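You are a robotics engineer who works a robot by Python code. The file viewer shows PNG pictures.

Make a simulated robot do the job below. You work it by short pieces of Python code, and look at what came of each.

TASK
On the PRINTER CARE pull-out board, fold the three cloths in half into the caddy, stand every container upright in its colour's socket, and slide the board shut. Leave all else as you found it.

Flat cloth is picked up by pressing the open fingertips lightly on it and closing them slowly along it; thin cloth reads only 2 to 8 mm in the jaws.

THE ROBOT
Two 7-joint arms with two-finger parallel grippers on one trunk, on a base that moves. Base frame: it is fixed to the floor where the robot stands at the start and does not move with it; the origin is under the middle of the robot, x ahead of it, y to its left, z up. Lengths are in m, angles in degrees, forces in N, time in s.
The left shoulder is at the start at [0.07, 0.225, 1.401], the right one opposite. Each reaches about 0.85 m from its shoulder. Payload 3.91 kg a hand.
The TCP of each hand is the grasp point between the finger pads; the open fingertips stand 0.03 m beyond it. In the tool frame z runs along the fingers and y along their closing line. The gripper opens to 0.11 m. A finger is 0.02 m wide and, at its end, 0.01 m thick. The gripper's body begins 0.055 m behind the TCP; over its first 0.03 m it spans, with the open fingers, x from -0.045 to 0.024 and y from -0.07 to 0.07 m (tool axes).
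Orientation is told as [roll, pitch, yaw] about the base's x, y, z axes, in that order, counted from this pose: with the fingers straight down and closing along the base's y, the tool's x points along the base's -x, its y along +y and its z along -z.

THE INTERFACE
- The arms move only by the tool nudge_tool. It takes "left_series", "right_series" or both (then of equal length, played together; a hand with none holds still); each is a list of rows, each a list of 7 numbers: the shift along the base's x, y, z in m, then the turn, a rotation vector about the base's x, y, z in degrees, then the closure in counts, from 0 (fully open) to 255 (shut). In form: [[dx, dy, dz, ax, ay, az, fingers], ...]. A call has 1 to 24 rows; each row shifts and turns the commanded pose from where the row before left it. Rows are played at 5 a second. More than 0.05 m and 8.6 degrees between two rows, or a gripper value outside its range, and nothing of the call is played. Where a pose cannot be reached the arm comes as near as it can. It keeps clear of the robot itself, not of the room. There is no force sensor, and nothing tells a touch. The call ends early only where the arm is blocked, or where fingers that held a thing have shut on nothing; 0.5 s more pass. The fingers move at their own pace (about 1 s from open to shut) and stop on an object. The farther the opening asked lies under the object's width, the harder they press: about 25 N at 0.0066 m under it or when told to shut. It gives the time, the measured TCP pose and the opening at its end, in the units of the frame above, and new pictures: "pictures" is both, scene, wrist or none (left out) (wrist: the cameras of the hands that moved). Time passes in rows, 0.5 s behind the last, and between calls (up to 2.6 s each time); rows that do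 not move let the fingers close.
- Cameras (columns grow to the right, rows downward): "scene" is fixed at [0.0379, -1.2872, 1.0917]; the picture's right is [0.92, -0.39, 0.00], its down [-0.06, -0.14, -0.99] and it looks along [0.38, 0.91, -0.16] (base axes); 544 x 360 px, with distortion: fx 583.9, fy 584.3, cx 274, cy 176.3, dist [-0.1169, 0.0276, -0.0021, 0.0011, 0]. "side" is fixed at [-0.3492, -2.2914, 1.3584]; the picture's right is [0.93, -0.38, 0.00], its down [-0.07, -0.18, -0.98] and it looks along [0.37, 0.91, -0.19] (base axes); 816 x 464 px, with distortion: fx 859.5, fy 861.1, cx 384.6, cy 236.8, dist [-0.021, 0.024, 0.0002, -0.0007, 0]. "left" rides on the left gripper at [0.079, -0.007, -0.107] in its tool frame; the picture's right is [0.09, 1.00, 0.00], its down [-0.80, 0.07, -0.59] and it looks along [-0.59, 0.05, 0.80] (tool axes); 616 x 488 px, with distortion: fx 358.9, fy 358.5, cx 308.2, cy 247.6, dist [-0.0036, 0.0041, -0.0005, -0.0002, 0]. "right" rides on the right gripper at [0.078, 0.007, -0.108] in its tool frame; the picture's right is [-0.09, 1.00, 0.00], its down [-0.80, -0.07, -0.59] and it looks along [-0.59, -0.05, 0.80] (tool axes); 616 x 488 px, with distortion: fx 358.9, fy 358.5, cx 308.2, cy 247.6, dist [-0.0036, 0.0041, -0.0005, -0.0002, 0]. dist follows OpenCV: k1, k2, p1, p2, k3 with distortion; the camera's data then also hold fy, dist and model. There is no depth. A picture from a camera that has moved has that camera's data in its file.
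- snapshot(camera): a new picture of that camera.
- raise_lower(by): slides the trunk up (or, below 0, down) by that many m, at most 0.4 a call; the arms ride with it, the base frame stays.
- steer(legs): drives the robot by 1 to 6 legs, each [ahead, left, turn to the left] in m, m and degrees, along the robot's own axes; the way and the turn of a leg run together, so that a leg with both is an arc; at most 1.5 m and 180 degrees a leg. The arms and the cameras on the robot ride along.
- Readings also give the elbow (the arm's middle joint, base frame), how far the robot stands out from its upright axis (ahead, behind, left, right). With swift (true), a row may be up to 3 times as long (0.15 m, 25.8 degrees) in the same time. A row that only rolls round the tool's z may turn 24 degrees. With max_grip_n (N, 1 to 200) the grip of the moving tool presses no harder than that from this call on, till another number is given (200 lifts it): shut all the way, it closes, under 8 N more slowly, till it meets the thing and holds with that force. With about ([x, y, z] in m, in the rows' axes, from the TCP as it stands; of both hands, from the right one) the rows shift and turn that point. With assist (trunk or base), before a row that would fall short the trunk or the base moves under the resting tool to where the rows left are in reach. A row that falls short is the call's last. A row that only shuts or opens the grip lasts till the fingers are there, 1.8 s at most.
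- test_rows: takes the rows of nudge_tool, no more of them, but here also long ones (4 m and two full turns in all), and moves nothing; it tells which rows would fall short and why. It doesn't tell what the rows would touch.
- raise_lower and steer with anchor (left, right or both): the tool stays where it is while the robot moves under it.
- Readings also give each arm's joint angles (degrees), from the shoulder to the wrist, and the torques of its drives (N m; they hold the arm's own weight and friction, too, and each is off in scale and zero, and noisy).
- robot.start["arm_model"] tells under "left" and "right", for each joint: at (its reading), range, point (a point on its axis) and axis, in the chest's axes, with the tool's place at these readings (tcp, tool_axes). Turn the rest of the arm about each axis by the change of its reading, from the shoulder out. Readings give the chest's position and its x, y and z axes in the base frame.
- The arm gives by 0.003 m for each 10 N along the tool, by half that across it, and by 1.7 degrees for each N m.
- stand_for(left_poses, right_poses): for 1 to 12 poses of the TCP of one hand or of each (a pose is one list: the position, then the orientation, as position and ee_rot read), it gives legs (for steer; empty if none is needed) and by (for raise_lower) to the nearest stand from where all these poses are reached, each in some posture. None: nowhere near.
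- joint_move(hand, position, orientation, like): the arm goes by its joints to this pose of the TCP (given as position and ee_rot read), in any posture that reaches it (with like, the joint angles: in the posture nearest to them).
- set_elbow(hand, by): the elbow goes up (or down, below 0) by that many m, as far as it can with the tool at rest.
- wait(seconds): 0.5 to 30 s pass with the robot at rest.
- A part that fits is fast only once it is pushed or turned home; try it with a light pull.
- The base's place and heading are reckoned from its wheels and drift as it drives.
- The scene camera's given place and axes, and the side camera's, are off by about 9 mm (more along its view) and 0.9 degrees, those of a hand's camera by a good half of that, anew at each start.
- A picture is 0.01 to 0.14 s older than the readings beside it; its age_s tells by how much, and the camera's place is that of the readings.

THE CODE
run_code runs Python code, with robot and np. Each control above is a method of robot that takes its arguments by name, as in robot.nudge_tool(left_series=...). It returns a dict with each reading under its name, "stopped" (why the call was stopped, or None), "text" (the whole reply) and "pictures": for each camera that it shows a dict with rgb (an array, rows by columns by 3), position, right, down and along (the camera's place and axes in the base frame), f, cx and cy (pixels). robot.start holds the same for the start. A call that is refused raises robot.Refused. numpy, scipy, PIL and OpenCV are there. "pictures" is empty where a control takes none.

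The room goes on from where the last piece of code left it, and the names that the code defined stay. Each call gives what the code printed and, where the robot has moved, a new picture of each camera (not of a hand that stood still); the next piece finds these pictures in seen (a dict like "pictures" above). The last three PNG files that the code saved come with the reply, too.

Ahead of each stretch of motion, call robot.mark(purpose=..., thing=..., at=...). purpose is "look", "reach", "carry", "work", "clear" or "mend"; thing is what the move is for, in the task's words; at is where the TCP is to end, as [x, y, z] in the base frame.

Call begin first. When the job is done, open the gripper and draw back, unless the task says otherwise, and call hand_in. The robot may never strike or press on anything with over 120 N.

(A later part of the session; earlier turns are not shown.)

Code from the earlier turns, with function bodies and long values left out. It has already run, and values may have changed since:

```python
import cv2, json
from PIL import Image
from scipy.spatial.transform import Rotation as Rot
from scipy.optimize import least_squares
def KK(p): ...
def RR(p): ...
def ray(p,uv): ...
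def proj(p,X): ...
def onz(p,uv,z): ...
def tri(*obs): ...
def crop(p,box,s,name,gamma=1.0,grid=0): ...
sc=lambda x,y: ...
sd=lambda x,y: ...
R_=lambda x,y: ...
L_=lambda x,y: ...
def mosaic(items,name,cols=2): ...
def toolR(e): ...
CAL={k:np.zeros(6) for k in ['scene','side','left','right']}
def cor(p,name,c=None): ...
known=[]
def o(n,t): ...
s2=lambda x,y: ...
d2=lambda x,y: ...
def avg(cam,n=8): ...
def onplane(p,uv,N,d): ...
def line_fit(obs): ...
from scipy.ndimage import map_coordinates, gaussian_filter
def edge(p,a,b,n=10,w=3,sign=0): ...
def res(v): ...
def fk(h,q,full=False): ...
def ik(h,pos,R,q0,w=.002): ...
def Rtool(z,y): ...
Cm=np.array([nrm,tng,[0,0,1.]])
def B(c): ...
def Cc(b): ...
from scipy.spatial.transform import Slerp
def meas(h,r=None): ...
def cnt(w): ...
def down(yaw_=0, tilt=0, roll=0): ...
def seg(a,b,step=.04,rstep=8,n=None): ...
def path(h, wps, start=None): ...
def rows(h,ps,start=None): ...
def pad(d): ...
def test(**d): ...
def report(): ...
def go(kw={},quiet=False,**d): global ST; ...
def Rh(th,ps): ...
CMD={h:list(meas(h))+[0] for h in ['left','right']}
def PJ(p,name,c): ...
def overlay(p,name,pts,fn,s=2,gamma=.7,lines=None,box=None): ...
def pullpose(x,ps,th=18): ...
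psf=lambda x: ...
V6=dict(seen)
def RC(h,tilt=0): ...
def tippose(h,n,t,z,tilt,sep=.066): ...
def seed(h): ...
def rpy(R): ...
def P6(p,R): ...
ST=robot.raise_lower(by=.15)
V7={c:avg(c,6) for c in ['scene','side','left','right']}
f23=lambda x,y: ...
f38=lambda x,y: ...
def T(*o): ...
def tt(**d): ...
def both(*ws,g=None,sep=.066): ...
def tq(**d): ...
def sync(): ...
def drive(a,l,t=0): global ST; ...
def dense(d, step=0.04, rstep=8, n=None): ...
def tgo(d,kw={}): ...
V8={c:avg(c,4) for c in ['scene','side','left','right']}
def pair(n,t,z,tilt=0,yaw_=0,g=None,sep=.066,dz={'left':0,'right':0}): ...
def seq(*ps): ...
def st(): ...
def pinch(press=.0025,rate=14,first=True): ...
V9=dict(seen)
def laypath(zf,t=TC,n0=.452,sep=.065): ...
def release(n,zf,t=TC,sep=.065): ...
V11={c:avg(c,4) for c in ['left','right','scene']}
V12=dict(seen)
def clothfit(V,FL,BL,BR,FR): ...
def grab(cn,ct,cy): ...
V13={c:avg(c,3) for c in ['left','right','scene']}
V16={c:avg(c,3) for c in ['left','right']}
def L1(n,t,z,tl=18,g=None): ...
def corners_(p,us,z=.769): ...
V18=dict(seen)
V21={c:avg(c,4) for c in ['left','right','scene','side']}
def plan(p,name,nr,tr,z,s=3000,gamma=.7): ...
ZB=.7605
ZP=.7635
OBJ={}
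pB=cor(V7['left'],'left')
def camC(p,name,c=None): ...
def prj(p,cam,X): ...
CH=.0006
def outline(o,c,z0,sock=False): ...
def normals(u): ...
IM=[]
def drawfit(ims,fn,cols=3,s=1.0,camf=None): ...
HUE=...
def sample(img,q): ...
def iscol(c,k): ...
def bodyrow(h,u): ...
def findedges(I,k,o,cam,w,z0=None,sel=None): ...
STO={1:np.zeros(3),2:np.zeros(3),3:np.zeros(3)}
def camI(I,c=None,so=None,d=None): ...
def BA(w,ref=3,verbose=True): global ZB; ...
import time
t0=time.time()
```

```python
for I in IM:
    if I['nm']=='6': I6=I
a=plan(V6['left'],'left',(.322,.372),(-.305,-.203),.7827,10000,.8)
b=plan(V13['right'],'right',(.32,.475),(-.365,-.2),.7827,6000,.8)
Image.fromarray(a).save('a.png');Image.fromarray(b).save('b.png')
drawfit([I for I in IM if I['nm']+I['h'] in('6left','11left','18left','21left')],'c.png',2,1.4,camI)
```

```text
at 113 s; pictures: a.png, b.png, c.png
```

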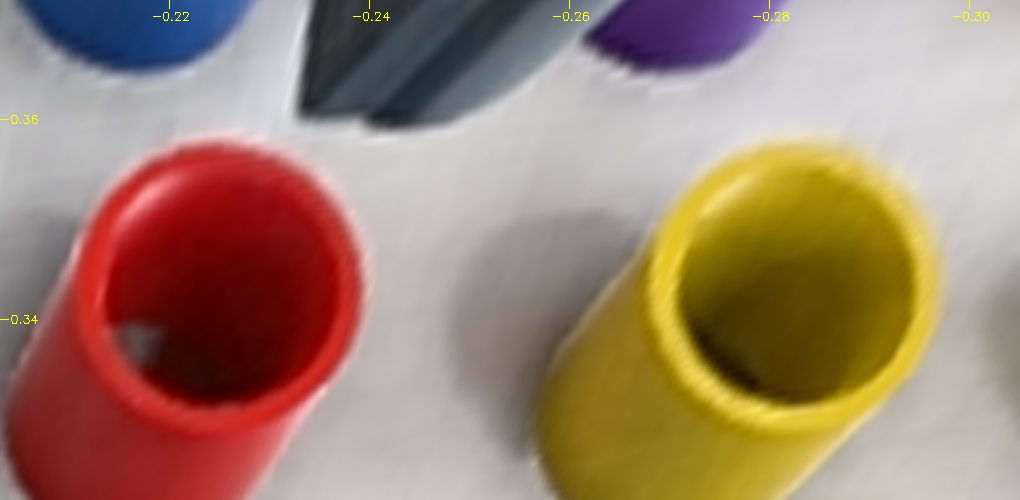

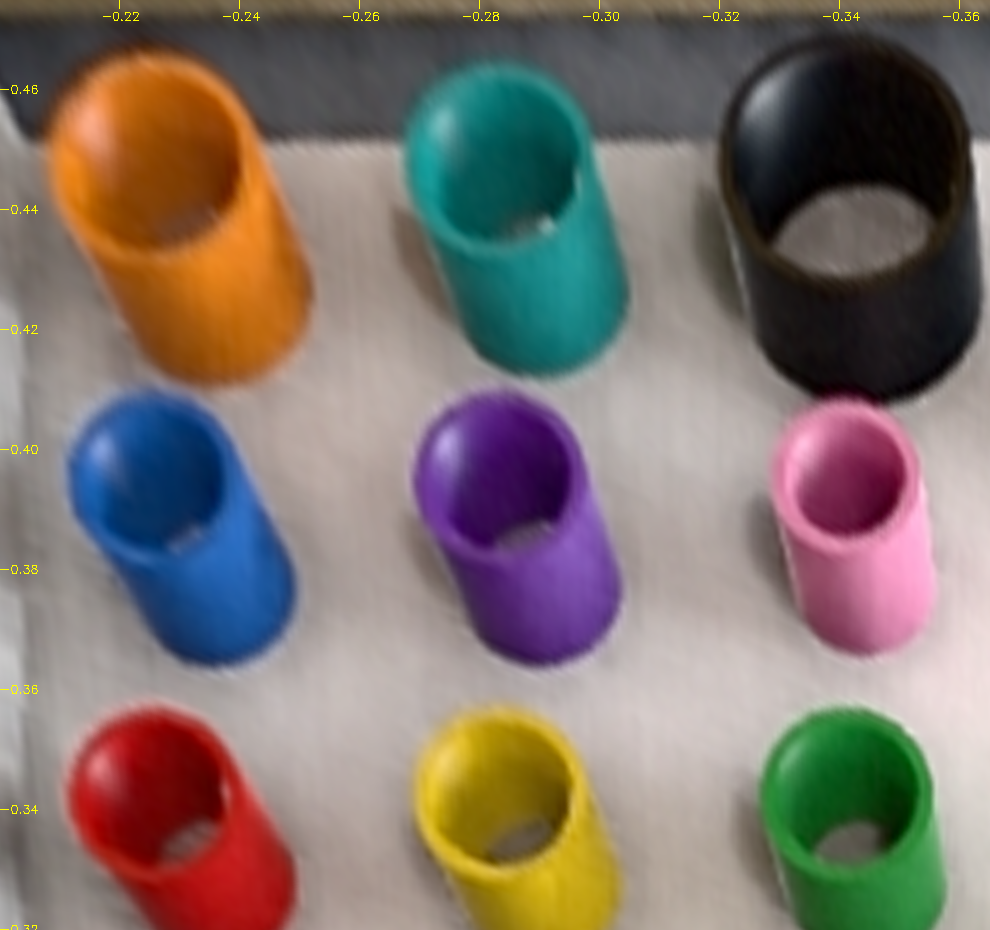

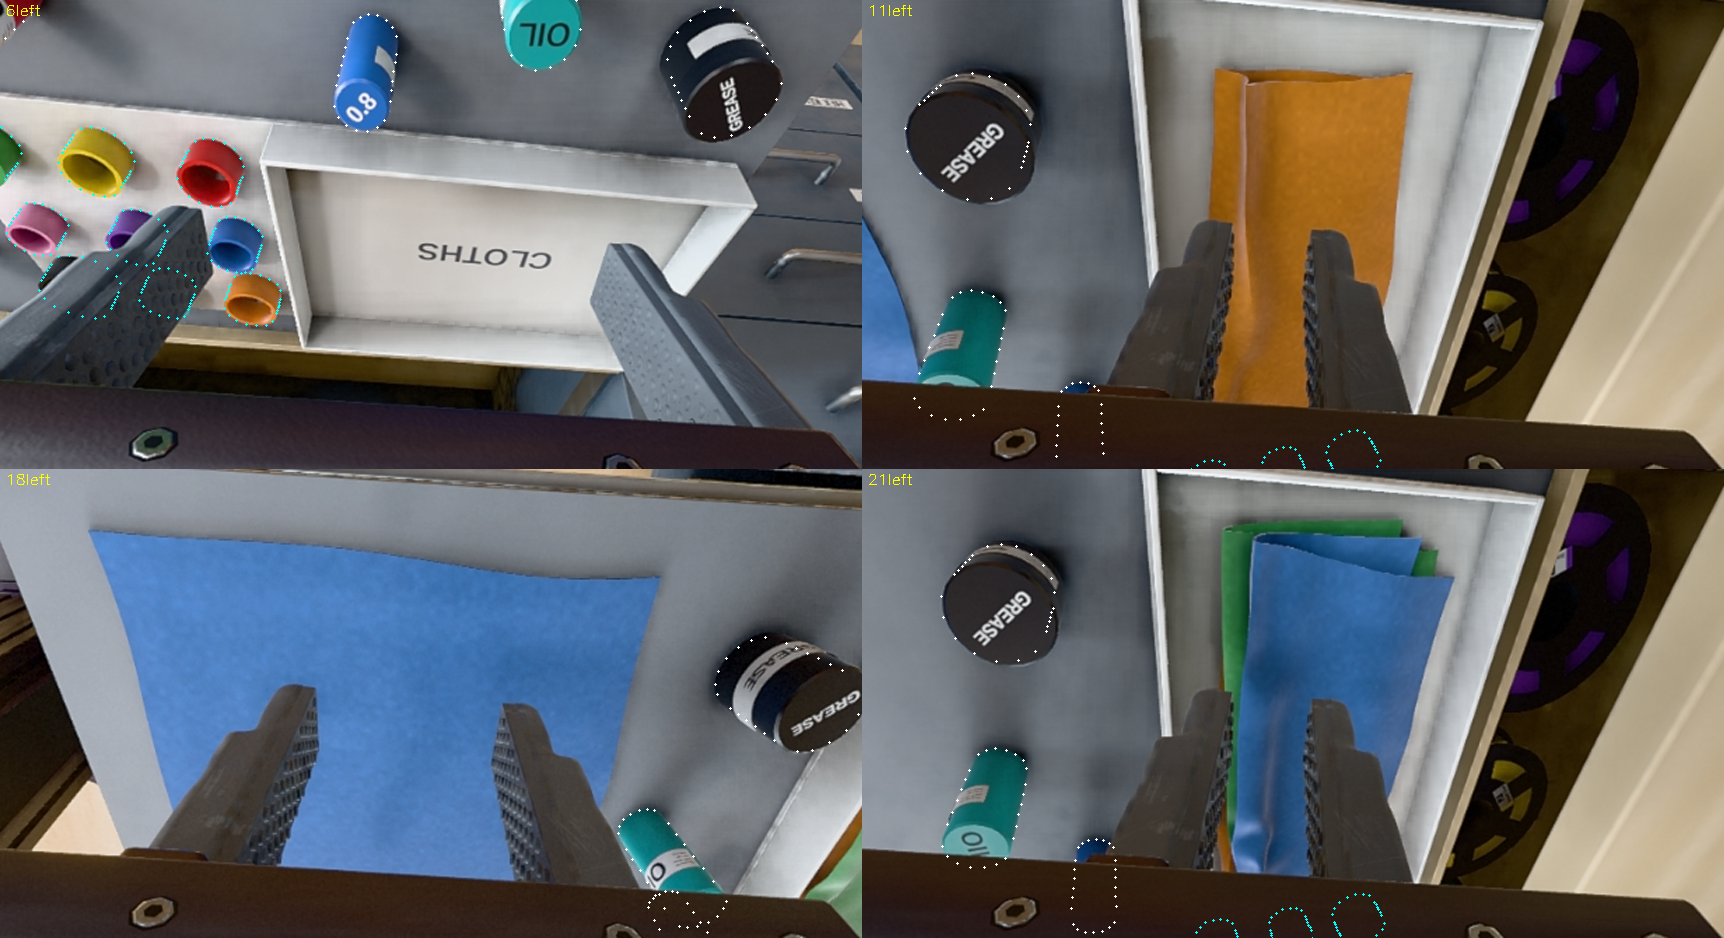

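```python
_fe=findedges
def findedges(I,k,o,cam,w,z0=None,sel=None):
    if k[2:]!='black': return _fe(I,k,o,cam,w,z0,sel)
    p=I['p'];img=np.asarray(p['rgb'],float);sock=k[0]=='s'
    X=outline(o,cam[0],(ZP if sock else ZB) if z0 is None else z0,sock)
    if ((X-cam[0])@cam[1][2]).min()<.05: return []
    u=prj(p,cam,X)
    if abs(u).max()>1500: return []
    N=normals(u);out=[];ss=np.arange(-w-2,w+2.01,.25)
    for i in range(len(u)):
        if sel is not None and i not in sel: continue
        if not(4<u[i,0]<611 and 4<u[i,1]<bodyrow(I['h'],u[i,0])-16): continue
        tg=np.array([-N[i,1],N[i,0]])
        pr=(sum(sample(img,u[i]+ss[:,None]*N[i]+j*tg) for j in(-1,0,1))/3).mean(1)
        g=pr[8:]-pr[:-8];j=np.argmax(g)
        if g[j]<16 or pr[j]>65 or j in(0,len(g)-1): continue
        s=np.interp((pr[j]+pr[j+8])/2,np.maximum.accumulate(pr[j:j+9]),ss[j:j+9]);out.append((i,u[i]+s*N[i],N[i]))
    return out
OBJ['c_black'][2]=.017;OBJ['c_black'][0]=.263
BA(4)
def handpts(w):
    P_=[]
    for z in np.arange(-.055,.0301,.005):
        th=.011 if z>.006 else .019
        for s in(-1,1):
            for x in(-.011,-.005,0,.005,.011):
                for y in(0,th/2,th): P_.append([x,s*(w/2+y),z])
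    for z in(-.055,-.07,-.085,-.11):
        for x in np.linspace(-.045,.024,8):
            for y in np.linspace(-.07,.07,15): P_.append([x,y,z])
    for d in np.array([[1,0,0],[0,0,1],[.7,0,.7],[0,.7,.7],[0,-.7,.7]]): P_.append(np.array([.079,0,-.107])+.028*d)
    return np.array(P_)
def clearance(p,R,w,objs):
    X=p+handpts(w)@R.T;out={}
    for k,o in objs.items():
        dr=np.hypot(X[:,0]-o[0],X[:,1]-o[1])-o[2];dz=X[:,2]-o[3]
        out[k]=np.where((dr<0)&(dz<0),np.maximum(dr,dz),np.hypot(np.maximum(dr,0),np.maximum(dz,0))).min()
    def box(lo,hi): return np.linalg.norm(np.maximum(np.maximum(np.array(lo)-X,X-np.array(hi)),0),axis=1).min()
    out['counter']=box([.492,-1,.85],[1,1,.882]);out['caddy']=box([.319,-.193,.7],[.474,.047,.798])
    k=min(out,key=out.get);return k,round(out[k]*1000,1)
PLAN=[('orange','right',25,20),('black','left',-25,20),('pink','right',15,20),('teal','left',-15,20),('purple','right',15,20),('blue','left',-10,20),('red','left',-10,20),('green','right',15,20),('yellow','right',15,20)]
def grip_pose(k,yaw_,tilt,at=None,dz=0):
    o=OBJ['c_'+k];R=down(yaw_,tilt);depth=.021 if o[3]>.81 else .016
    c=np.array([o[0],o[1]]) if at is None else np.array(at[:2])
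    mid=np.array([c[0],c[1],o[3]-depth/2+dz])   # axis crosses the pad's middle here
    return mid-(.03-depth/2/np.cos(np.radians(tilt)))*R[:,2],R
cur={k:v.copy() for k,v in OBJ.items()}
for k,h,y,tl in PLAN:
    o=cur.pop('c_'+k);s=OBJ['s_'+k]
    p,R=grip_pose(k,y,tl);p2,_=grip_pose(k,y,tl,s,ZP-ZB)
    res_=[]
    for nb,zc in [(-.085,1.40),(-.085,1.36)]:
        q,e=ik(h,p2-[nb,-.28,zc],R,[20,5,-30,60,0,-60,0]);res_.append((int(q[3]),round(e,1)))
    print(k,h,'pick',clearance(p,R,2*o[2]+.016,cur),'place',clearance(p2,R,2*o[2]+.009,cur),clearance(p2,R,2*o[2]+.009,{a:b for a,b in cur.items() if a[0]=='c'}),res_)
    cur['c_'+k]=np.array([s[0],s[1],o[2],o[3]+.003])
```

```text
edges 1962 median 0.17529299527330877 rms 0.5488672706647051 plate 0.0034778772826983355
left [0.0057 0.008  0.0146] [-0.1042 -0.4736 -0.2142]
right [-0.0019 -0.002   0.0001] [ 0.449  -0.4295 -0.0835]
c_black [0.264  0.0024 0.0171 0.802 ] 99
c_teal [ 0.2386 -0.0813  0.0119  0.8199] 132
c_blue [ 0.2742 -0.1408  0.0105  0.8122] 146
c_red [ 0.266  -0.2856  0.0105  0.8117] 88
c_purple [ 0.2404 -0.4375  0.0105  0.8117] 49
c_yellow [ 0.3203 -0.4153  0.0103  0.8118] 73
c_pink [ 0.2584 -0.4963  0.0085  0.8258] 98
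c_orange [ 0.2757 -0.5497  0.0134  0.8317] 75
c_green [ 0.4226 -0.4068  0.01    0.8127] 102
s_green [ 0.3431 -0.3401  0.0139  0.7826] 121
s_yellow [ 0.343  -0.2825  0.014   0.7826] 146
s_red [ 0.343  -0.2245  0.014   0.7829] 113
s_pink [ 0.3961 -0.3402  0.0121  0.7826] 142
s_purple [ 0.3958 -0.2822  0.0138  0.7828] 116
s_blue [ 0.3957 -0.2245  0.0139  0.7828] 105
s_black [ 0.4486 -0.3403  0.0208  0.783 ] 122
s_teal [ 0.4488 -0.2823  0.0152  0.783 ] 104
s_orange [ 0.4489 -0.2244  0.0173  0.7828] 131
{1: array([-0.001 ,  0.0006,  0.002 ]), 2: array([0.    , 0.0015, 0.0024]), 3: array([0., 0., 0.])}
[[0.3, -0.3, 0.4], [-0.3, 0.3, -0.0], [0.1, -0.0, -0.0], [-0.3, 0.0, -0.2], [0.1, 0.1, -0.2], [-0.0, -0.0, 0.0], [0.1, -0.1, 0.1], [0.1, -0.1, 0.3], [0.1, 0.0, -0.1], [0.1, 0.2, 0.2], [0.2, -0.1, 0.2], [0.0, 0.3, -0.1], [-0.9, -0.4, 0.2], [-0.5, 0.1, 0.6], [0.0, -0.2, 0.2], [-0.4, 0.1, 0.5], [0.1, -0.4, 0.6], [0.2, 0.5, -0.0]]
[ 0.3 -2.5  0.8 -0.8 -2.1 -2.2 -1.3 -1.3  0.3 -2.2  0.5 -0.9 -2.  -2.4
 -1.6 -1.1]
orange right pick ('c_pink', np.float64(13.1)) place ('caddy', np.float64(14.4)) ('caddy', np.float64(14.4)) [(53, np.float64(0.0)), (63, np.float64(0.0))]
black left pick ('caddy', np.float64(27.7)) place ('counter', np.float64(2.2)) ('counter', np.float64(2.2)) [(45, np.float64(0.0)), (57, np.float64(0.0))]
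pink right pick ('c_purple', np.float64(22.2)) place ('c_black', np.float64(20.5)) ('c_black', np.float64(20.5)) [(78, np.float64(0.0)), (86, np.float64(0.0))]
teal left pick ('c_blue', np.float64(29.0)) place ('c_orange', np.float64(7.1)) ('c_orange', np.float64(7.1)) [(58, np.float64(0.0)), (67, np.float64(0.0))]
purple right pick ('c_yellow', np.float64(60.7)) place ('s_purple', np.float64(7.6)) ('c_pink', np.float64(13.7)) [(69, np.float64(0.0)), (77, np.float64(0.0))]
blue left pick ('caddy', np.float64(25.8)) place ('caddy', np.float64(4.5)) ('caddy', np.float64(4.5)) [(74, np.float64(0.0)), (82, np.float64(0.0))]
red left pick ('s_yellow', np.float64(48.7)) place ('caddy', np.float64(4.4)) ('caddy', np.float64(4.4)) [(83, np.float64(0.0)), (91, np.float64(0.0))]
green right pick ('s_black', np.float64(23.0)) place ('s_green', np.float64(8.6)) ('c_pink', np.float64(28.5)) [(84, np.float64(0.0)), (92, np.float64(0.0))]
yellow right pick ('s_green', np.float64(34.5)) place ('s_yellow', np.float64(7.7)) ('c_green', np.float64(11.9)) [(78, np.float64(0.0)), (86, np.float64(0.0))]
at 113 s; pictures: none, as the robot has not moved
```

```python
cur={k:v.copy() for k,v in OBJ.items()}
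for k,h,y0,tl0 in PLAN:
    o=cur.pop('c_'+k);s=OBJ['s_'+k];print(k)
    oth={a:b for a,b in cur.items() if a!='s_'+k}
    for tl in [20,27]:
        l=[]
        for y in np.array([0,10,20,30,40,50])*(1 if h=='right' else -1):
            p,R=grip_pose(k,y,tl);p2,_=grip_pose(k,y,tl,s,ZP-ZB)
            a=clearance(p,R,2*o[2]+.016,oth);b=clearance(p2,R,2*o[2]+.009,oth);l.append(f'{y}:{a[1]:.0f}/{b[1]:.0f}{b[0][:5]}')
        print('  ',tl,' '.join(l))
    cur['c_'+k]=np.array([s[0],s[1],o[2],o[3]+.003])
```

```text
orange
   20 0:7/12caddy 10:10/13caddy 20:12/14caddy 30:14/15caddy 40:12/17count 50:13/13count
   27 0:5/11caddy 10:8/11caddy 20:12/12caddy 30:14/14caddy 40:12/16caddy 50:13/13count
black
   20 0:28/11s_tea -10:31/10s_tea -20:30/5count -30:25/2count -40:22/0count -50:19/0count
   27 0:28/11s_tea -10:31/10s_tea -20:30/11s_tea -30:25/5count -40:21/1count -50:18/0count
pink
   20 0:18/24c_bla 10:21/22c_bla 20:24/19c_bla 30:22/16c_bla 40:20/13c_bla 50:20/11c_bla
   27 0:17/24c_bla 10:19/21c_bla 20:23/19c_bla 30:22/15c_bla 40:20/12c_bla 50:20/11c_bla
teal
   20 0:25/9c_ora -10:27/8c_ora -20:31/6c_ora -30:36/4c_ora -40:41/6c_ora -50:44/3count
   27 0:25/9c_ora -10:26/8c_ora -20:30/6c_ora -30:35/3c_ora -40:40/3c_ora -50:44/3count
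purple
   20 0:56/16c_pin 10:59/15c_pin 20:59/12c_pin 30:56/10c_pin 40:51/11c_pin 50:47/13c_tea
   27 0:54/16c_pin 10:58/15c_pin 20:58/12c_pin 30:55/8c_pin 40:50/8c_pin 50:46/10c_pin
blue
   20 0:31/6caddy -10:26/4caddy -20:21/4caddy -30:18/4caddy -40:15/6caddy -50:13/7caddy
   27 0:30/6caddy -10:25/4caddy -20:20/4caddy -30:17/4caddy -40:14/6caddy -50:12/8caddy
red
   20 0:52/6caddy -10:49/4caddy -20:45/4caddy -30:40/4caddy -40:36/5caddy -50:34/7caddy
   27 0:52/6caddy -10:48/4caddy -20:44/4caddy -30:40/4caddy -40:36/6caddy -50:34/7caddy
green
   20 0:22/21s_yel 10:22/22s_yel 20:24/22s_yel 30:20/22s_yel 40:12/19c_pin 50:7/16c_pin
   27 0:21/20s_yel 10:22/21s_yel 20:23/22s_yel 30:26/22s_yel 40:20/18c_pin 50:13/16c_pin
yellow
   20 0:32/14c_gre 10:34/13c_gre 20:35/11c_gre 30:38/10c_gre 40:41/13c_gre 50:46/14c_pur
   27 0:32/14c_gre 10:34/13c_gre 20:35/10c_gre 30:37/9c_gre 40:41/10c_gre 50:45/13c_pur
at 113 s; pictures: none, as the robot has not moved
```

```python
ANG=dict(orange=('right',25,20),black=('left',-8,27),pink=('right',10,20),teal=('left',-5,22),purple=('right',8,20),blue=('left',0,20),red=('left',0,20),green=('right',15,20),yellow=('right',5,20))
def gp(k,at=None,dz=0,g=None):
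    p,R=grip_pose(k,*ANG[k][1:],at,dz);return [p,R,cnt(2*OBJ['c_'+k][2]+.016) if g is None else g]
robot.mark(purpose='reach',thing='orange container and black container',at=list(B(gp('orange')[0])))
drive(.073,-.11);sync()
d=dense({'left':[gp('black',dz=.06)],'right':[gp('orange',dz=.06)]})
print(len(d['left']))
# test the later placings from this stand as well
for k in ['orange','black','teal']:
    h=ANG[k][0];o='left' if h=='right' else 'right'
    print(k,tq(**{h:[d[h][-1],gp(k,OBJ['s_'+k],.08),gp(k,OBJ['s_'+k],.003)],o:[d[o][-1]]}))
tgo(d)
```

```text
[0.038, -0.2888, 23.7] None
left [ 0.4043 -0.1155  0.9033] err [-0.2 -0.1 -0.6] rot [-0.1  0.1 -0.1] w 0.0202 [6.0, 17.0, -17.2, 90.8, -43.2, -70.8, -27.9]
right [ 0.4044 -0.2422  0.9035] err [-0.3 -0.1 -0.4] rot [ 0.1 -0.2  0.3] w 0.0195 [32.4, 4.7, -55.5, 70.1, -48.2, -68.4, 10.0]
t 115.3 chest [-0.0797 -0.2832  1.3984] stopped None
11
orange every row is in reach
black every row is in reach
teal every row is in reach
left [0.2556 0.0046 0.8724] err [ 1.1  0.8 -0.3] rot [ 0.2 -0.   0.1] w 0.05 [-33.5, 0.8, 17.5, 110.4, -29.0, -47.9, 6.9]
right [ 0.2698 -0.551   0.8987] err [-0.1  1.5 -0.2] rot [0.2 0.1 0.1] w 0.0435 [-23.6, 42.1, -5.1, 111.1, -47.2, -42.3, 49.8]
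t 119.2 chest [-0.0834 -0.2843  1.3983] stopped None
at 119 s; pictures: scene, right, left, side
```

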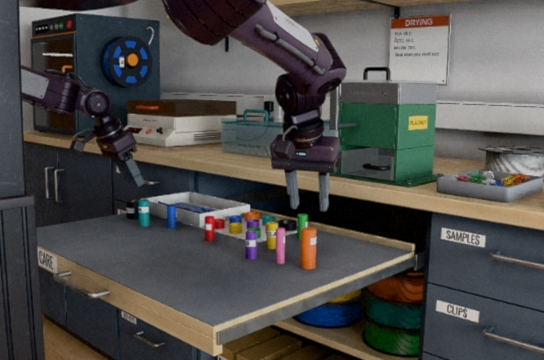

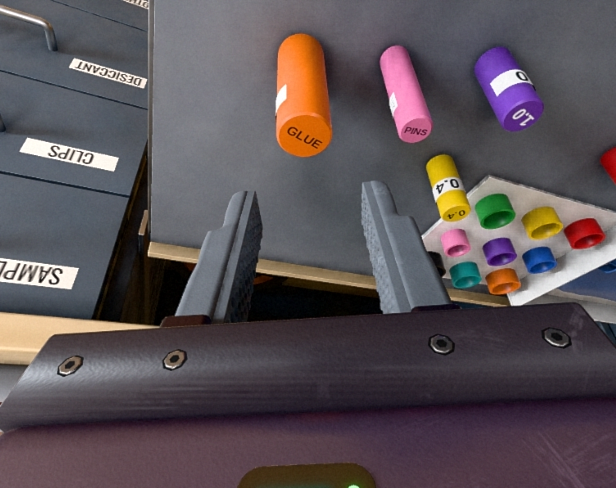

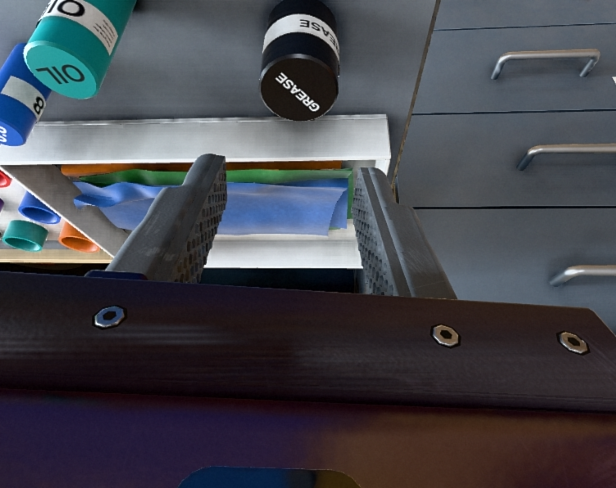

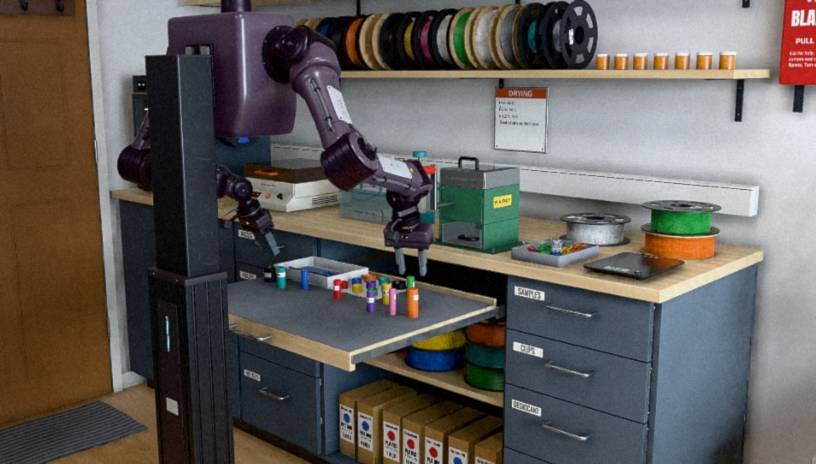

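```python
def addim(nm,h,p,keys=None):
    I=dict(nm=nm,h=h,p=p,st=4,d=np.zeros(6))
    if keys: I['keys']=keys
    IM.append(I);return I
STO[4]=np.zeros(3)
V22={h:avg(h,3) for h in ['left','right']}
for h in V22: addim('22',h,V22[h])
BA(7,verbose=False);print(STO)
so=STO[4].copy();Y=Rot.from_euler('z',-so[2]).as_matrix()[:2,:2];cen=np.array([.3,-.28])
for k in OBJ: OBJ[k][:2]=Y@(OBJ[k][:2]-cen-so[:2])+cen
for s in STO: STO[s]=STO[s]-so
BA(3,ref=4)
drawfit(IM[-2:],'c.png',2,1.5,camI)
```

```text
edges 2394 median 0.18029490948482693 rms 0.9113405275348342 plate 0.003472004520277895
{1: array([-0.0012,  0.0008,  0.0026]), 2: array([-0.0001,  0.0013,  0.0018]), 3: array([0., 0., 0.]), 4: array([ 0.0008, -0.001 , -0.0008])}
edges 2356 median 0.1705930373608697 rms 0.48244706783959435 plate 0.00344635450899855
left [0.0054 0.0081 0.0144] [-0.1031 -0.434  -0.2227]
right [-0.0014 -0.0018 -0.0004] [ 0.4112 -0.4055 -0.1152]
c_black [0.2629 0.0034 0.0171 0.8021] 125
c_teal [ 0.2375 -0.0804  0.0119  0.8201] 143
c_blue [ 0.273  -0.1399  0.0105  0.8123] 153
c_red [ 0.2649 -0.285   0.0105  0.8118] 94
c_purple [ 0.2394 -0.437   0.0105  0.8117] 73
c_yellow [ 0.3193 -0.4148  0.0104  0.8116] 93
c_pink [ 0.2573 -0.4958  0.0085  0.8257] 121
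c_orange [ 0.2745 -0.5493  0.0135  0.8318] 99
c_green [ 0.4216 -0.4064  0.0101  0.8127] 101
s_green [ 0.3422 -0.3397  0.014   0.7824] 147
s_yellow [ 0.3421 -0.2819  0.014   0.7824] 170
s_red [ 0.3421 -0.2238  0.0141  0.7826] 138
s_pink [ 0.3952 -0.3397  0.0122  0.7823] 168
s_purple [ 0.395  -0.2817  0.0139  0.7825] 142
s_blue [ 0.3949 -0.2239  0.014   0.7825] 143
s_black [ 0.4478 -0.3398  0.0209  0.7827] 130
s_teal [ 0.448  -0.2817  0.0153  0.7826] 154
s_orange [ 0.4481 -0.2237  0.0173  0.7826] 162
{1: array([-0.0021,  0.0017,  0.0024]), 2: array([-0.0006,  0.0021,  0.0019]), 3: array([-0.0007,  0.0009,  0.0002]), 4: array([0., 0., 0.])}
[[0.3, -0.3, 0.5], [-0.3, 0.3, 0.1], [0.2, -0.1, -0.1], [-0.5, 0.1, -0.4], [0.2, 0.0, -0.3], [-0.0, 0.0, -0.0], [0.2, 0.1, 0.3], [0.2, -0.1, 0.3], [0.0, -0.1, -0.1], [0.1, 0.2, 0.1], [0.0, 0.1, 0.4], [-0.0, 0.2, 0.0], [-0.9, -0.4, -0.2], [-0.3, 0.1, 0.6], [0.0, -0.2, 0.2], [-0.4, 0.1, 0.5], [0.2, -0.3, 0.6], [0.4, 0.3, 0.0], [0.0, -0.7, 0.4], [0.0, 0.5, 0.2]]
[-0.1 -2.5  0.4 -0.9 -3.1 -2.3 -2.2 -1.4  1.1 -2.2  1.3 -1.1 -1.5 -2.6
 -1.1 -1.3]
at 119 s; pictures: c.png
```

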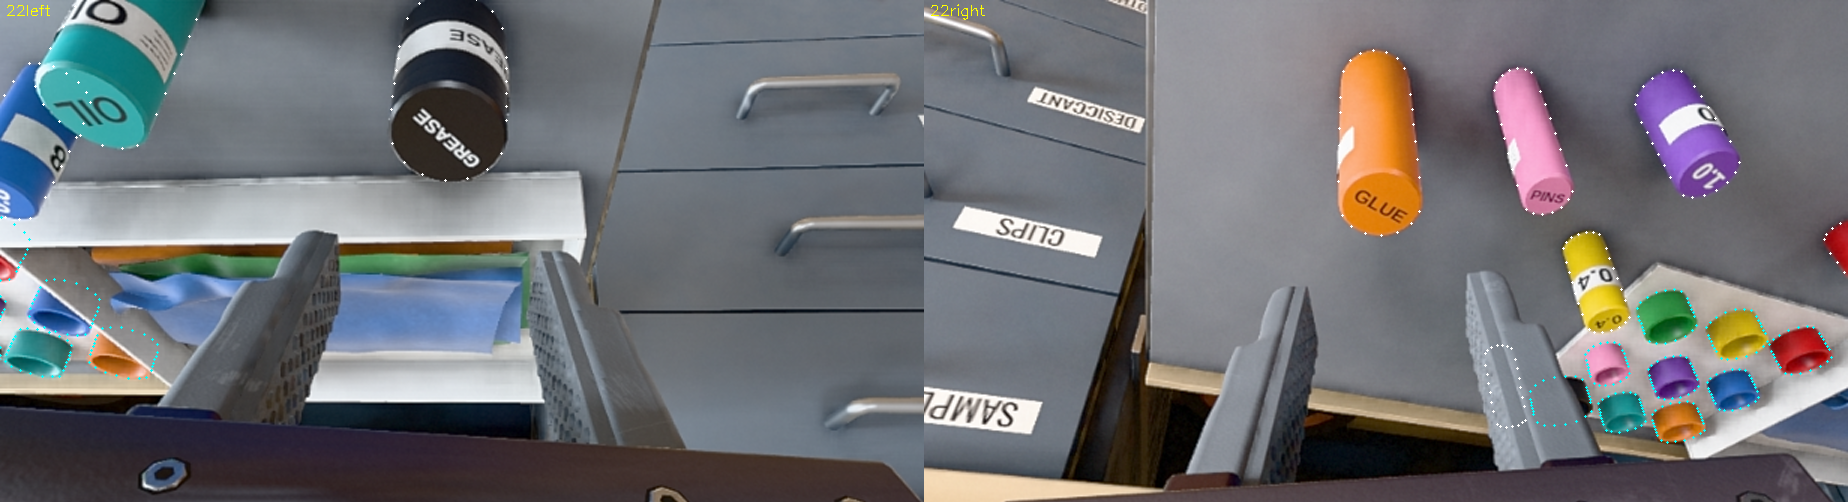

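```python
def fit1(p,h,keys,objs=None,z0=None,sel=None,ws=(6,3,2),three=False):
    objs=objs or OBJ
    I=dict(h=h,p=p,st=4,d=np.zeros(6));cam=camI(I);x=np.zeros(3)
    def sh(o,x): return o+[x[0],x[1],0,x[2]]
    for w in ws:
        E=[]
        for k in keys:
            zz=((ZP if k[0]=='s' else ZB) if z0 is None else z0)
            e=findedges(I,k,sh(objs[k],x),cam,w,zz+x[2],sel)
            if len(e)>=4: E.append((k,zz,np.array([a[0] for a in e]),np.array([a[1] for a in e]),np.array([a[2] for a in e])))
        if not E: return None,0,0
        def f(x): return np.concatenate([((prj(p,cam,outline(sh(objs[k],x),cam[0],zz+x[2],k[0]=='s')[idx])-uv)*N).sum(1)/.4 for k,zz,idx,uv,N in E]+[[x[2]/(.002 if three else 1e-5)]])
        s=least_squares(f,x,x_scale=.001,loss='cauchy');x=s.x
    return x,len(s.fun)-1,round(float(np.median(abs(s.fun))*.4),2)
def showfit(p,h,items,box,s=3):
    cam=camI(dict(h=h,p=p,st=4,d=np.zeros(6)))
    a=cv2.resize((255*(np.asarray(p['rgb'],float)[box[1]:box[3],box[0]:box[2]]/255)**.7).astype(np.uint8),None,fx=s,fy=s,interpolation=cv2.INTER_CUBIC)
    for o,z0,sock in items:
        for q in prj(p,cam,outline(o,cam[0],z0,sock)):
            if abs(q).max()<2000: cv2.circle(a,(int((q[0]-box[0]+.5)*s),int((q[1]-box[1]+.5)*s)),1,(0,255,255) if sock else (255,255,255),-1)
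    return a
HOLD={}
def inhand(k):
    h=ANG[k][0];p=avg(h,3);x,n,r=fit1(p,h,['c_'+k]);o=OBJ['c_'+k]+[x[0],x[1],0,0]
    tp,R=meas(h);HOLD[h]=dict(k=k,b=R.T@(np.array([o[0],o[1],ZB])-tp),ax=R.T@np.array([0,0,1.]),img=p)
    print(k,'shift on grasp',np.round(x*1000,1),n,r,'base in tool',HOLD[h]['b'],'w',ST[h+'_gripper_width'])
    return showfit(p,h,[(o,ZB,False)],(200,60,420,320))
sync()
d=dense({'left':[gp('black',dz=.02),gp('black'),gp('black')],'right':[gp('orange',dz=.02),gp('orange'),gp('orange')]},step=[.025,.012,.01])
tgo(d)
go(kw=dict(max_grip_n=12),**{h:[[CMD[h][0],CMD[h][1],255]] for h in CMD})
Image.fromarray(np.hstack([inhand('black'),inhand('orange')])).save('a.png')
```

```text
left [0.2527 0.0048 0.8129] err [-0.8  0.   0. ] rot [ 0.2 -0.1  0. ] w 0.05 [-31.0, 2.4, 14.2, 98.6, -21.9, -39.9, 1.6]
right [ 0.2685 -0.5516  0.8389] err [-0.1  0.4 -0. ] rot [-0.2 -0.2  0. ] w 0.0435 [-21.5, 39.3, -12.2, 100.8, -34.7, -39.0, 38.3]
t 120.6 chest [-0.0835 -0.2843  1.3983] stopped None
left [0.2529 0.0049 0.813 ] err [-0.5  0.1  0.1] rot [-0.3  0.1  0.1] w 0.034 [-30.7, 2.4, 14.7, 98.4, -23.1, -40.1, 2.3]
right [ 0.269  -0.5515  0.8392] err [0.4 0.5 0.3] rot [-0.4 -0.1  0.1] w 0.026 [-21.3, 39.2, -12.3, 100.8, -34.8, -39.3, 38.4]
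t 122.7 chest [-0.0835 -0.2846  1.3983] stopped None
black shift on grasp [-0.7  0.2 -0. ] 17 0.34 base in tool [0.0154 0.0004 0.051 ] w 0.034
orange shift on grasp [ 0.6 -0.2  0. ] 24 0.3 base in tool [ 0.0208 -0.0002  0.0762] w 0.026
at 123 s; pictures: scene, right, left, side, a.png
```

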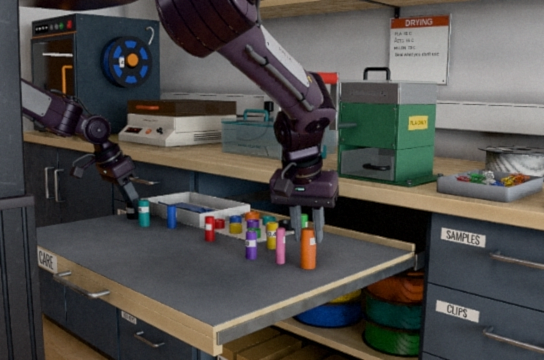

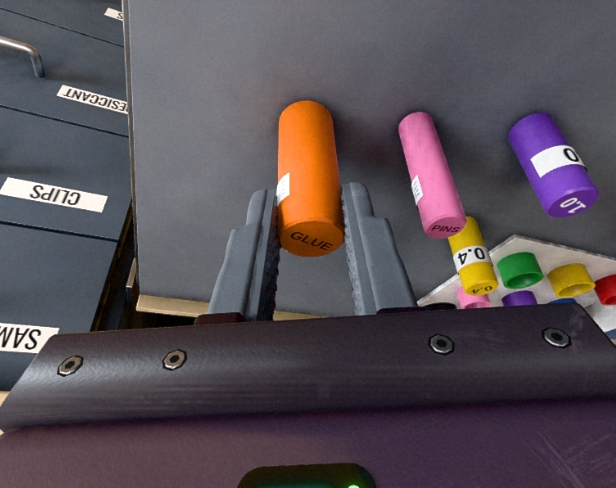

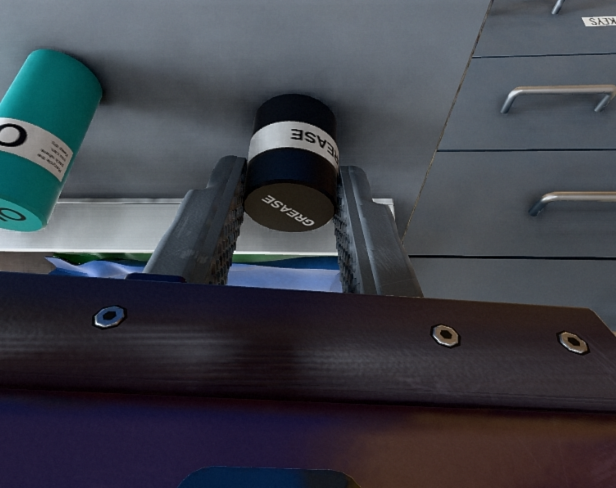

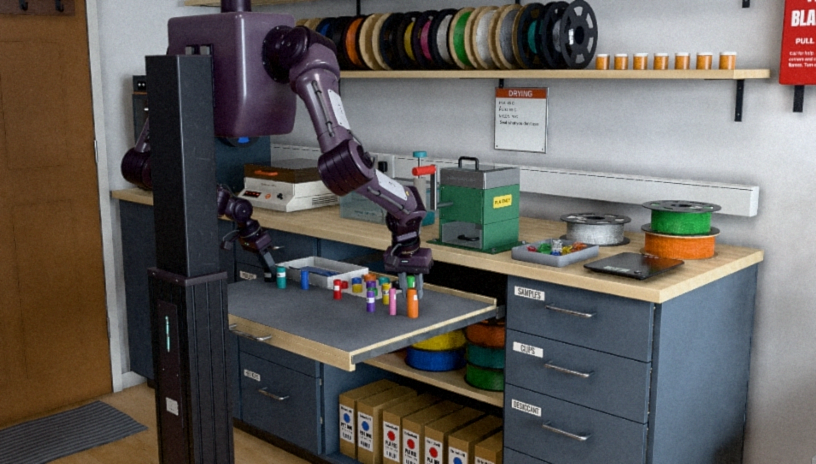

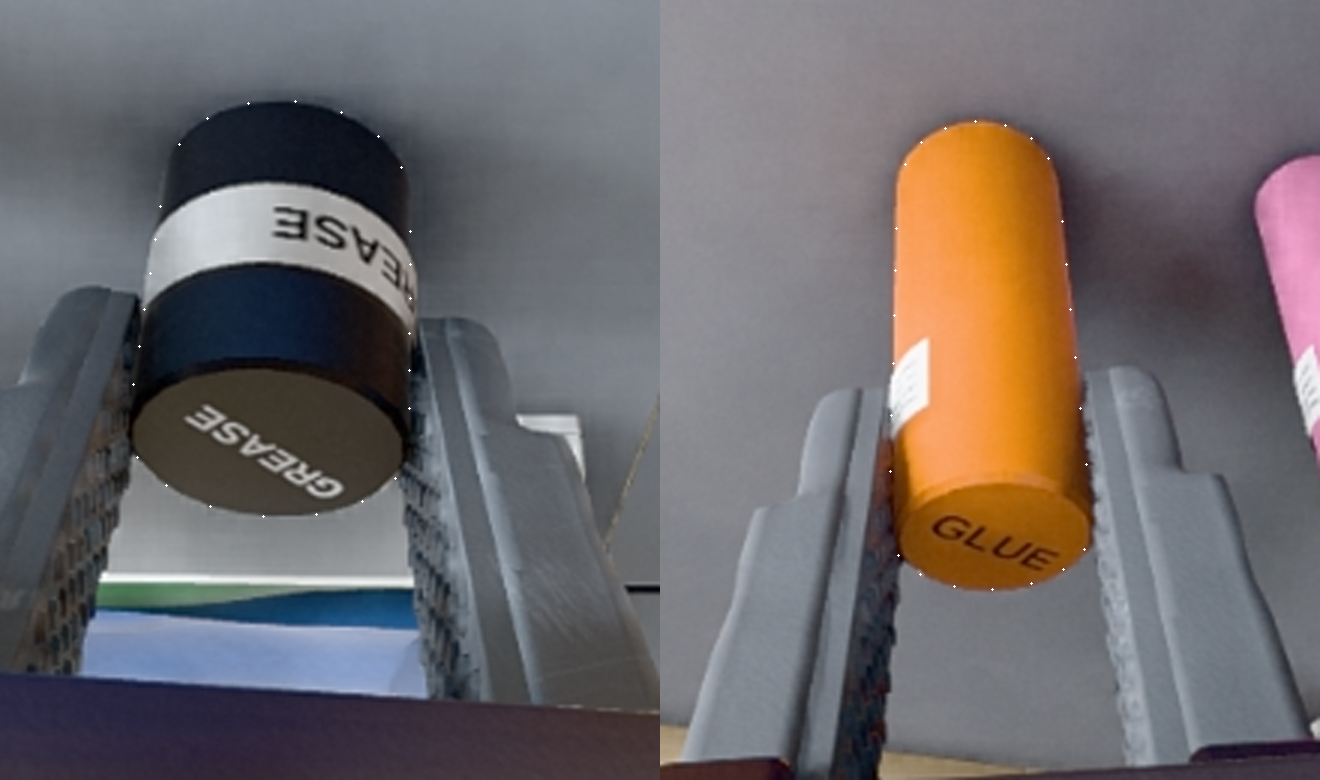

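```python
def hp(h,b,g=255):
    H=HOLD[h];R=down(*ANG[H['k']][1:]);a=R@H['ax'];R=Rot.from_rotvec(np.cross(a,[0,0,1.])).as_matrix()@R
    return [np.array(b)-R@H['b'],R,g]
def basepos(h):
    p,R=meas(h);return p+R@HOLD[h]['b']
def smooth(h,wps,step=.04,ends=(.012,.008),start=None):
    # rounded path through the waypoints, easing in and out
    cur=start or CMD[h];W=[cur]+wps
    Pn=np.array([w[0] for w in W]);sL=np.concatenate([[0],np.cumsum(np.linalg.norm(np.diff(Pn,axis=0),axis=1)+1e-6)]);Lt=sL[-1]
    ss=np.linspace(0,Lt,400);Q=np.stack([np.interp(ss,sL,Pn[:,i]) for i in range(3)],1)
    sg=.009/Lt*400;ext=np.vstack([2*Q[0]-Q[:0:-1],Q,2*Q[-1]-Q[-2::-1]]);Q=gaussian_filter(ext,(sg,0))[399:799]
    vv=np.minimum(step,np.minimum(np.sqrt(ends[0]**2+2*.009*ss),np.sqrt(ends[1]**2*.5+2*.007*(Lt-ss))))
    tau=np.concatenate([[0],np.cumsum(np.diff(ss)/((vv[1:]+vv[:-1])/2))]);n=int(np.ceil(tau[-1]))
    sl=Slerp(sL,Rot.from_matrix([w[1] for w in W]))
    while True:
        s_=np.interp(np.arange(1,n+1)/n*tau[-1],tau,ss)
        out=[[np.array([np.interp(s,ss,Q[:,i]) for i in range(3)]),sl(min(s,Lt)).as_matrix(),float(np.interp(s,sL,[w[2] for w in W]))] for s in s_]
        if max(np.linalg.norm(r[3:6]) for r in rows(h,out,cur))<8.3: return out
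        n+=1
HOV=.7915
def carrypath(h,zt=.845):
    b=basepos(h);s=OBJ['s_'+HOLD[h]['k']];u=np.array([s[0]-b[0],s[1]-b[1]]);u/=np.linalg.norm(u)
    return smooth(h,[hp(h,[b[0],b[1],zt-.012]),hp(h,[b[0]+.03*u[0],b[1]+.03*u[1],zt]),hp(h,[s[0]-.025*u[0],s[1]-.025*u[1],zt]),hp(h,[s[0],s[1],zt-.016]),hp(h,[s[0],s[1],HOV])])
FREE=[k for k in OBJ if k[0]=='s']
def aim(h):
    k=HOLD[h]['k'];p=avg(h,3);b=basepos(h);o=OBJ['c_'+k];oo={'c_'+k:np.array([b[0],b[1],o[2],o[3]-ZB+b[2]])}
    xc,nc,rc=fit1(p,h,['c_'+k],oo,z0=b[2],sel=range(7,26),ws=(3,2))
    xs,ns,rs=fit1(p,h,[s for s in FREE if s!='s_'+k],ws=(5,3,2))
    x3,_,_=fit1(p,h,[s for s in FREE if s!='s_'+k],ws=(5,3,2),three=True)
    print(k,'container',None if xc is None else np.round(xc*1000,1),nc,rc,'sockets',None if xs is None else np.round(xs*1000,1),ns,rs,'3d',None if x3 is None else np.round(x3*1000,1))
    if xc is None: xc=np.zeros(3)
    if xs is None: xs=np.zeros(3)
    s=OBJ['s_'+k];dl=s[:2]+xs[:2]-(b[:2]+xc[:2]);print('  base',b,'to go mm',np.round(dl*1000,1))
    Image.fromarray(showfit(p,h,[(oo['c_'+k]+[xc[0],xc[1],0,0],b[2],False)]+[(OBJ[s_]+[xs[0],xs[1],0,0],ZP,True) for s_ in OBJ if s_[0]=='s'],(120,0,500,300))).save('aim.png')
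    return dl
sync()
robot.mark(purpose='carry',thing='orange container',at=list(B(gp('orange',OBJ['s_orange'],.003)[0])))
pr=carrypath('right');print(len(pr));tgo({'right':pr})
dl=aim('right')
```

```text
16
left [0.253  0.0056 0.813 ] err [0.  0.8 0. ] rot [-0.  -0.1  0. ] w 0.034 [-30.9, 2.3, 14.6, 98.7, -23.0, -40.0, 2.3]
right [ 0.4415 -0.2246  0.8698] err [-0.5  1.2 -0.4] rot [-0.  -0.1  0. ] w 0.026 [28.4, 0.5, -49.5, 60.3, -24.9, -57.7, 47.7]
t 126.4 chest [-0.082  -0.2825  1.3983] stopped None
orange container [-1.9 -0.7 -0. ] 9 0.23 sockets [0.9 0.6 0. ] 45 0.8 3d [0.7 0.6 0.4]
  base [ 0.4477 -0.2226  0.7911] to go mm [3.2 0.2]
at 126 s; pictures: scene, right, side, aim.png
```

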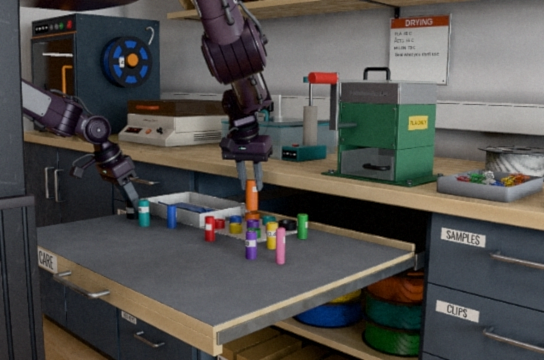

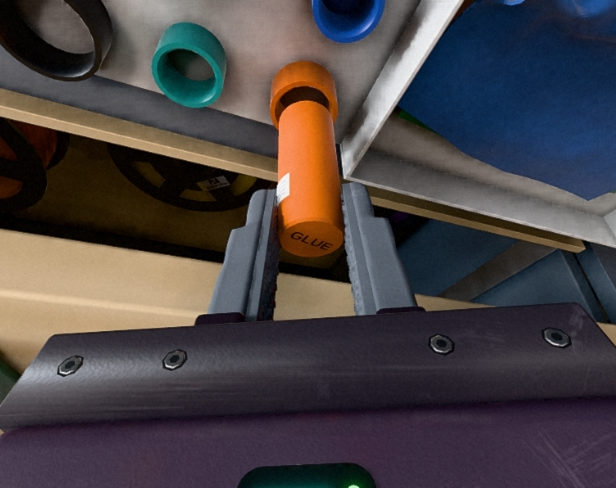

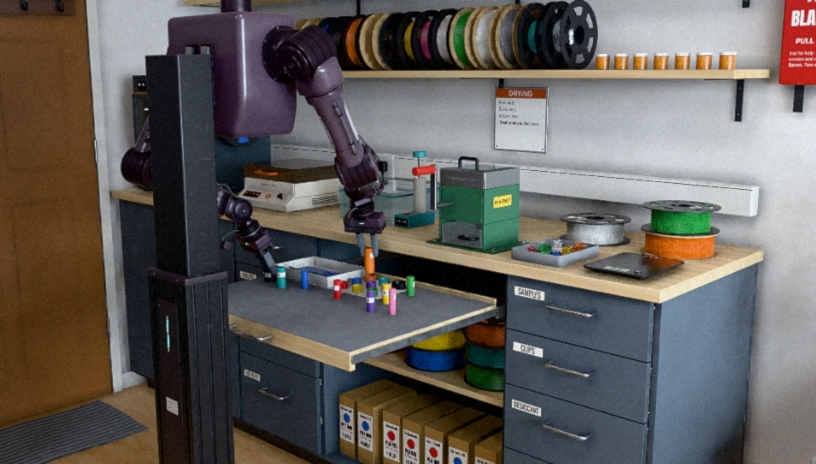

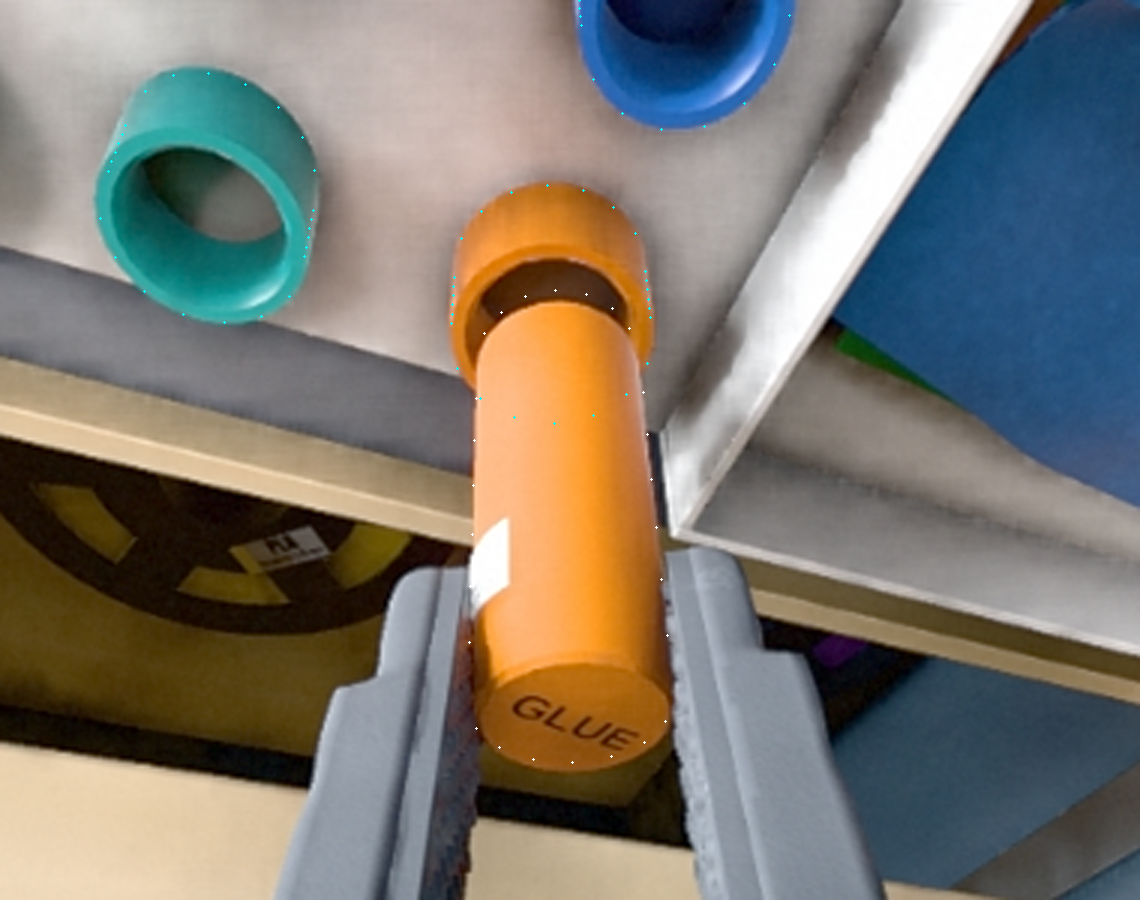

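```python
def aim(h):
    k=HOLD[h]['k'];p=avg(h,3);b=basepos(h);o=OBJ['c_'+k];oo={'c_'+k:np.array([b[0],b[1],o[2],o[3]-ZB+b[2]])}
    xc,nc,rc=fit1(p,h,['c_'+k],oo,z0=b[2],sel=list(range(0,13))+list(range(20,26)),ws=(4,2))
    xs,ns,rs=fit1(p,h,FREE,ws=(5,3,2))
    print(k,'slip check',None if xc is None else np.round(xc*1000,1),nc,rc,'sockets',None if xs is None else np.round(xs*1000,1),ns,rs)
    if xs is None: xs=np.zeros(3)
    s=OBJ['s_'+k];dl=s[:2]+xs[:2]-b[:2];print('  base',b,'to go mm',np.round(dl*1000,1))
    Image.fromarray(showfit(p,h,[(oo['c_'+k],b[2],False)]+[(OBJ[s_]+[xs[0],xs[1],0,0],ZP,True) for s_ in OBJ if s_[0]=='s'],(120,0,500,300))).save('aim.png')
    return dl
def insert(h,dl):
    sync();p0,R,g=CMD[h];b=basepos(h);k=HOLD[h]['k']
    at=lambda z:[p0+[dl[0],dl[1],z-b[2]],R,255]
    go(quiet=True,**{h:[at(.788),at(.785),at(.782),at(.7785)]})
    e=(meas(h)[0]-CMD[h][0])*1000;print('entered, err',np.round(e,1),ST[h+'_gripper_width'],ST[h+'_joint torques'])
    if e[2]>1.7 or ST['stopped']: print('RESISTS');return False
    go(quiet=True,**{h:[at(.773),at(.768),at(.765),at(.7632)]})
    e=(meas(h)[0]-CMD[h][0])*1000;print('down, err',np.round(e,1),'base',basepos(h),ST[h+'_joint torques'])
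    return e[2]<2.2 and not ST['stopped']
dl=aim('right');ok=insert('right',dl);print(ok)
```

```text
orange slip check [-2.5 -0.9 -0. ] 9 0.36 sockets [0.8 0.4 0. ] 66 0.85
  base [ 0.4477 -0.2226  0.7911] to go mm [ 1.2 -0.7]
entered, err [ 0.1 -0.7  0.5] 0.026 [14.61, -4.46, 2.67, 7.63, 0.6, -0.02, 0.0]
down, err [ 0.3 -0.8  1.1] base [ 0.4492 -0.2238  0.7643] [13.15, -4.34, 1.65, 6.31, 0.35, -0.31, 0.05]
True
at 130 s; pictures: scene, right, side, aim.png
```

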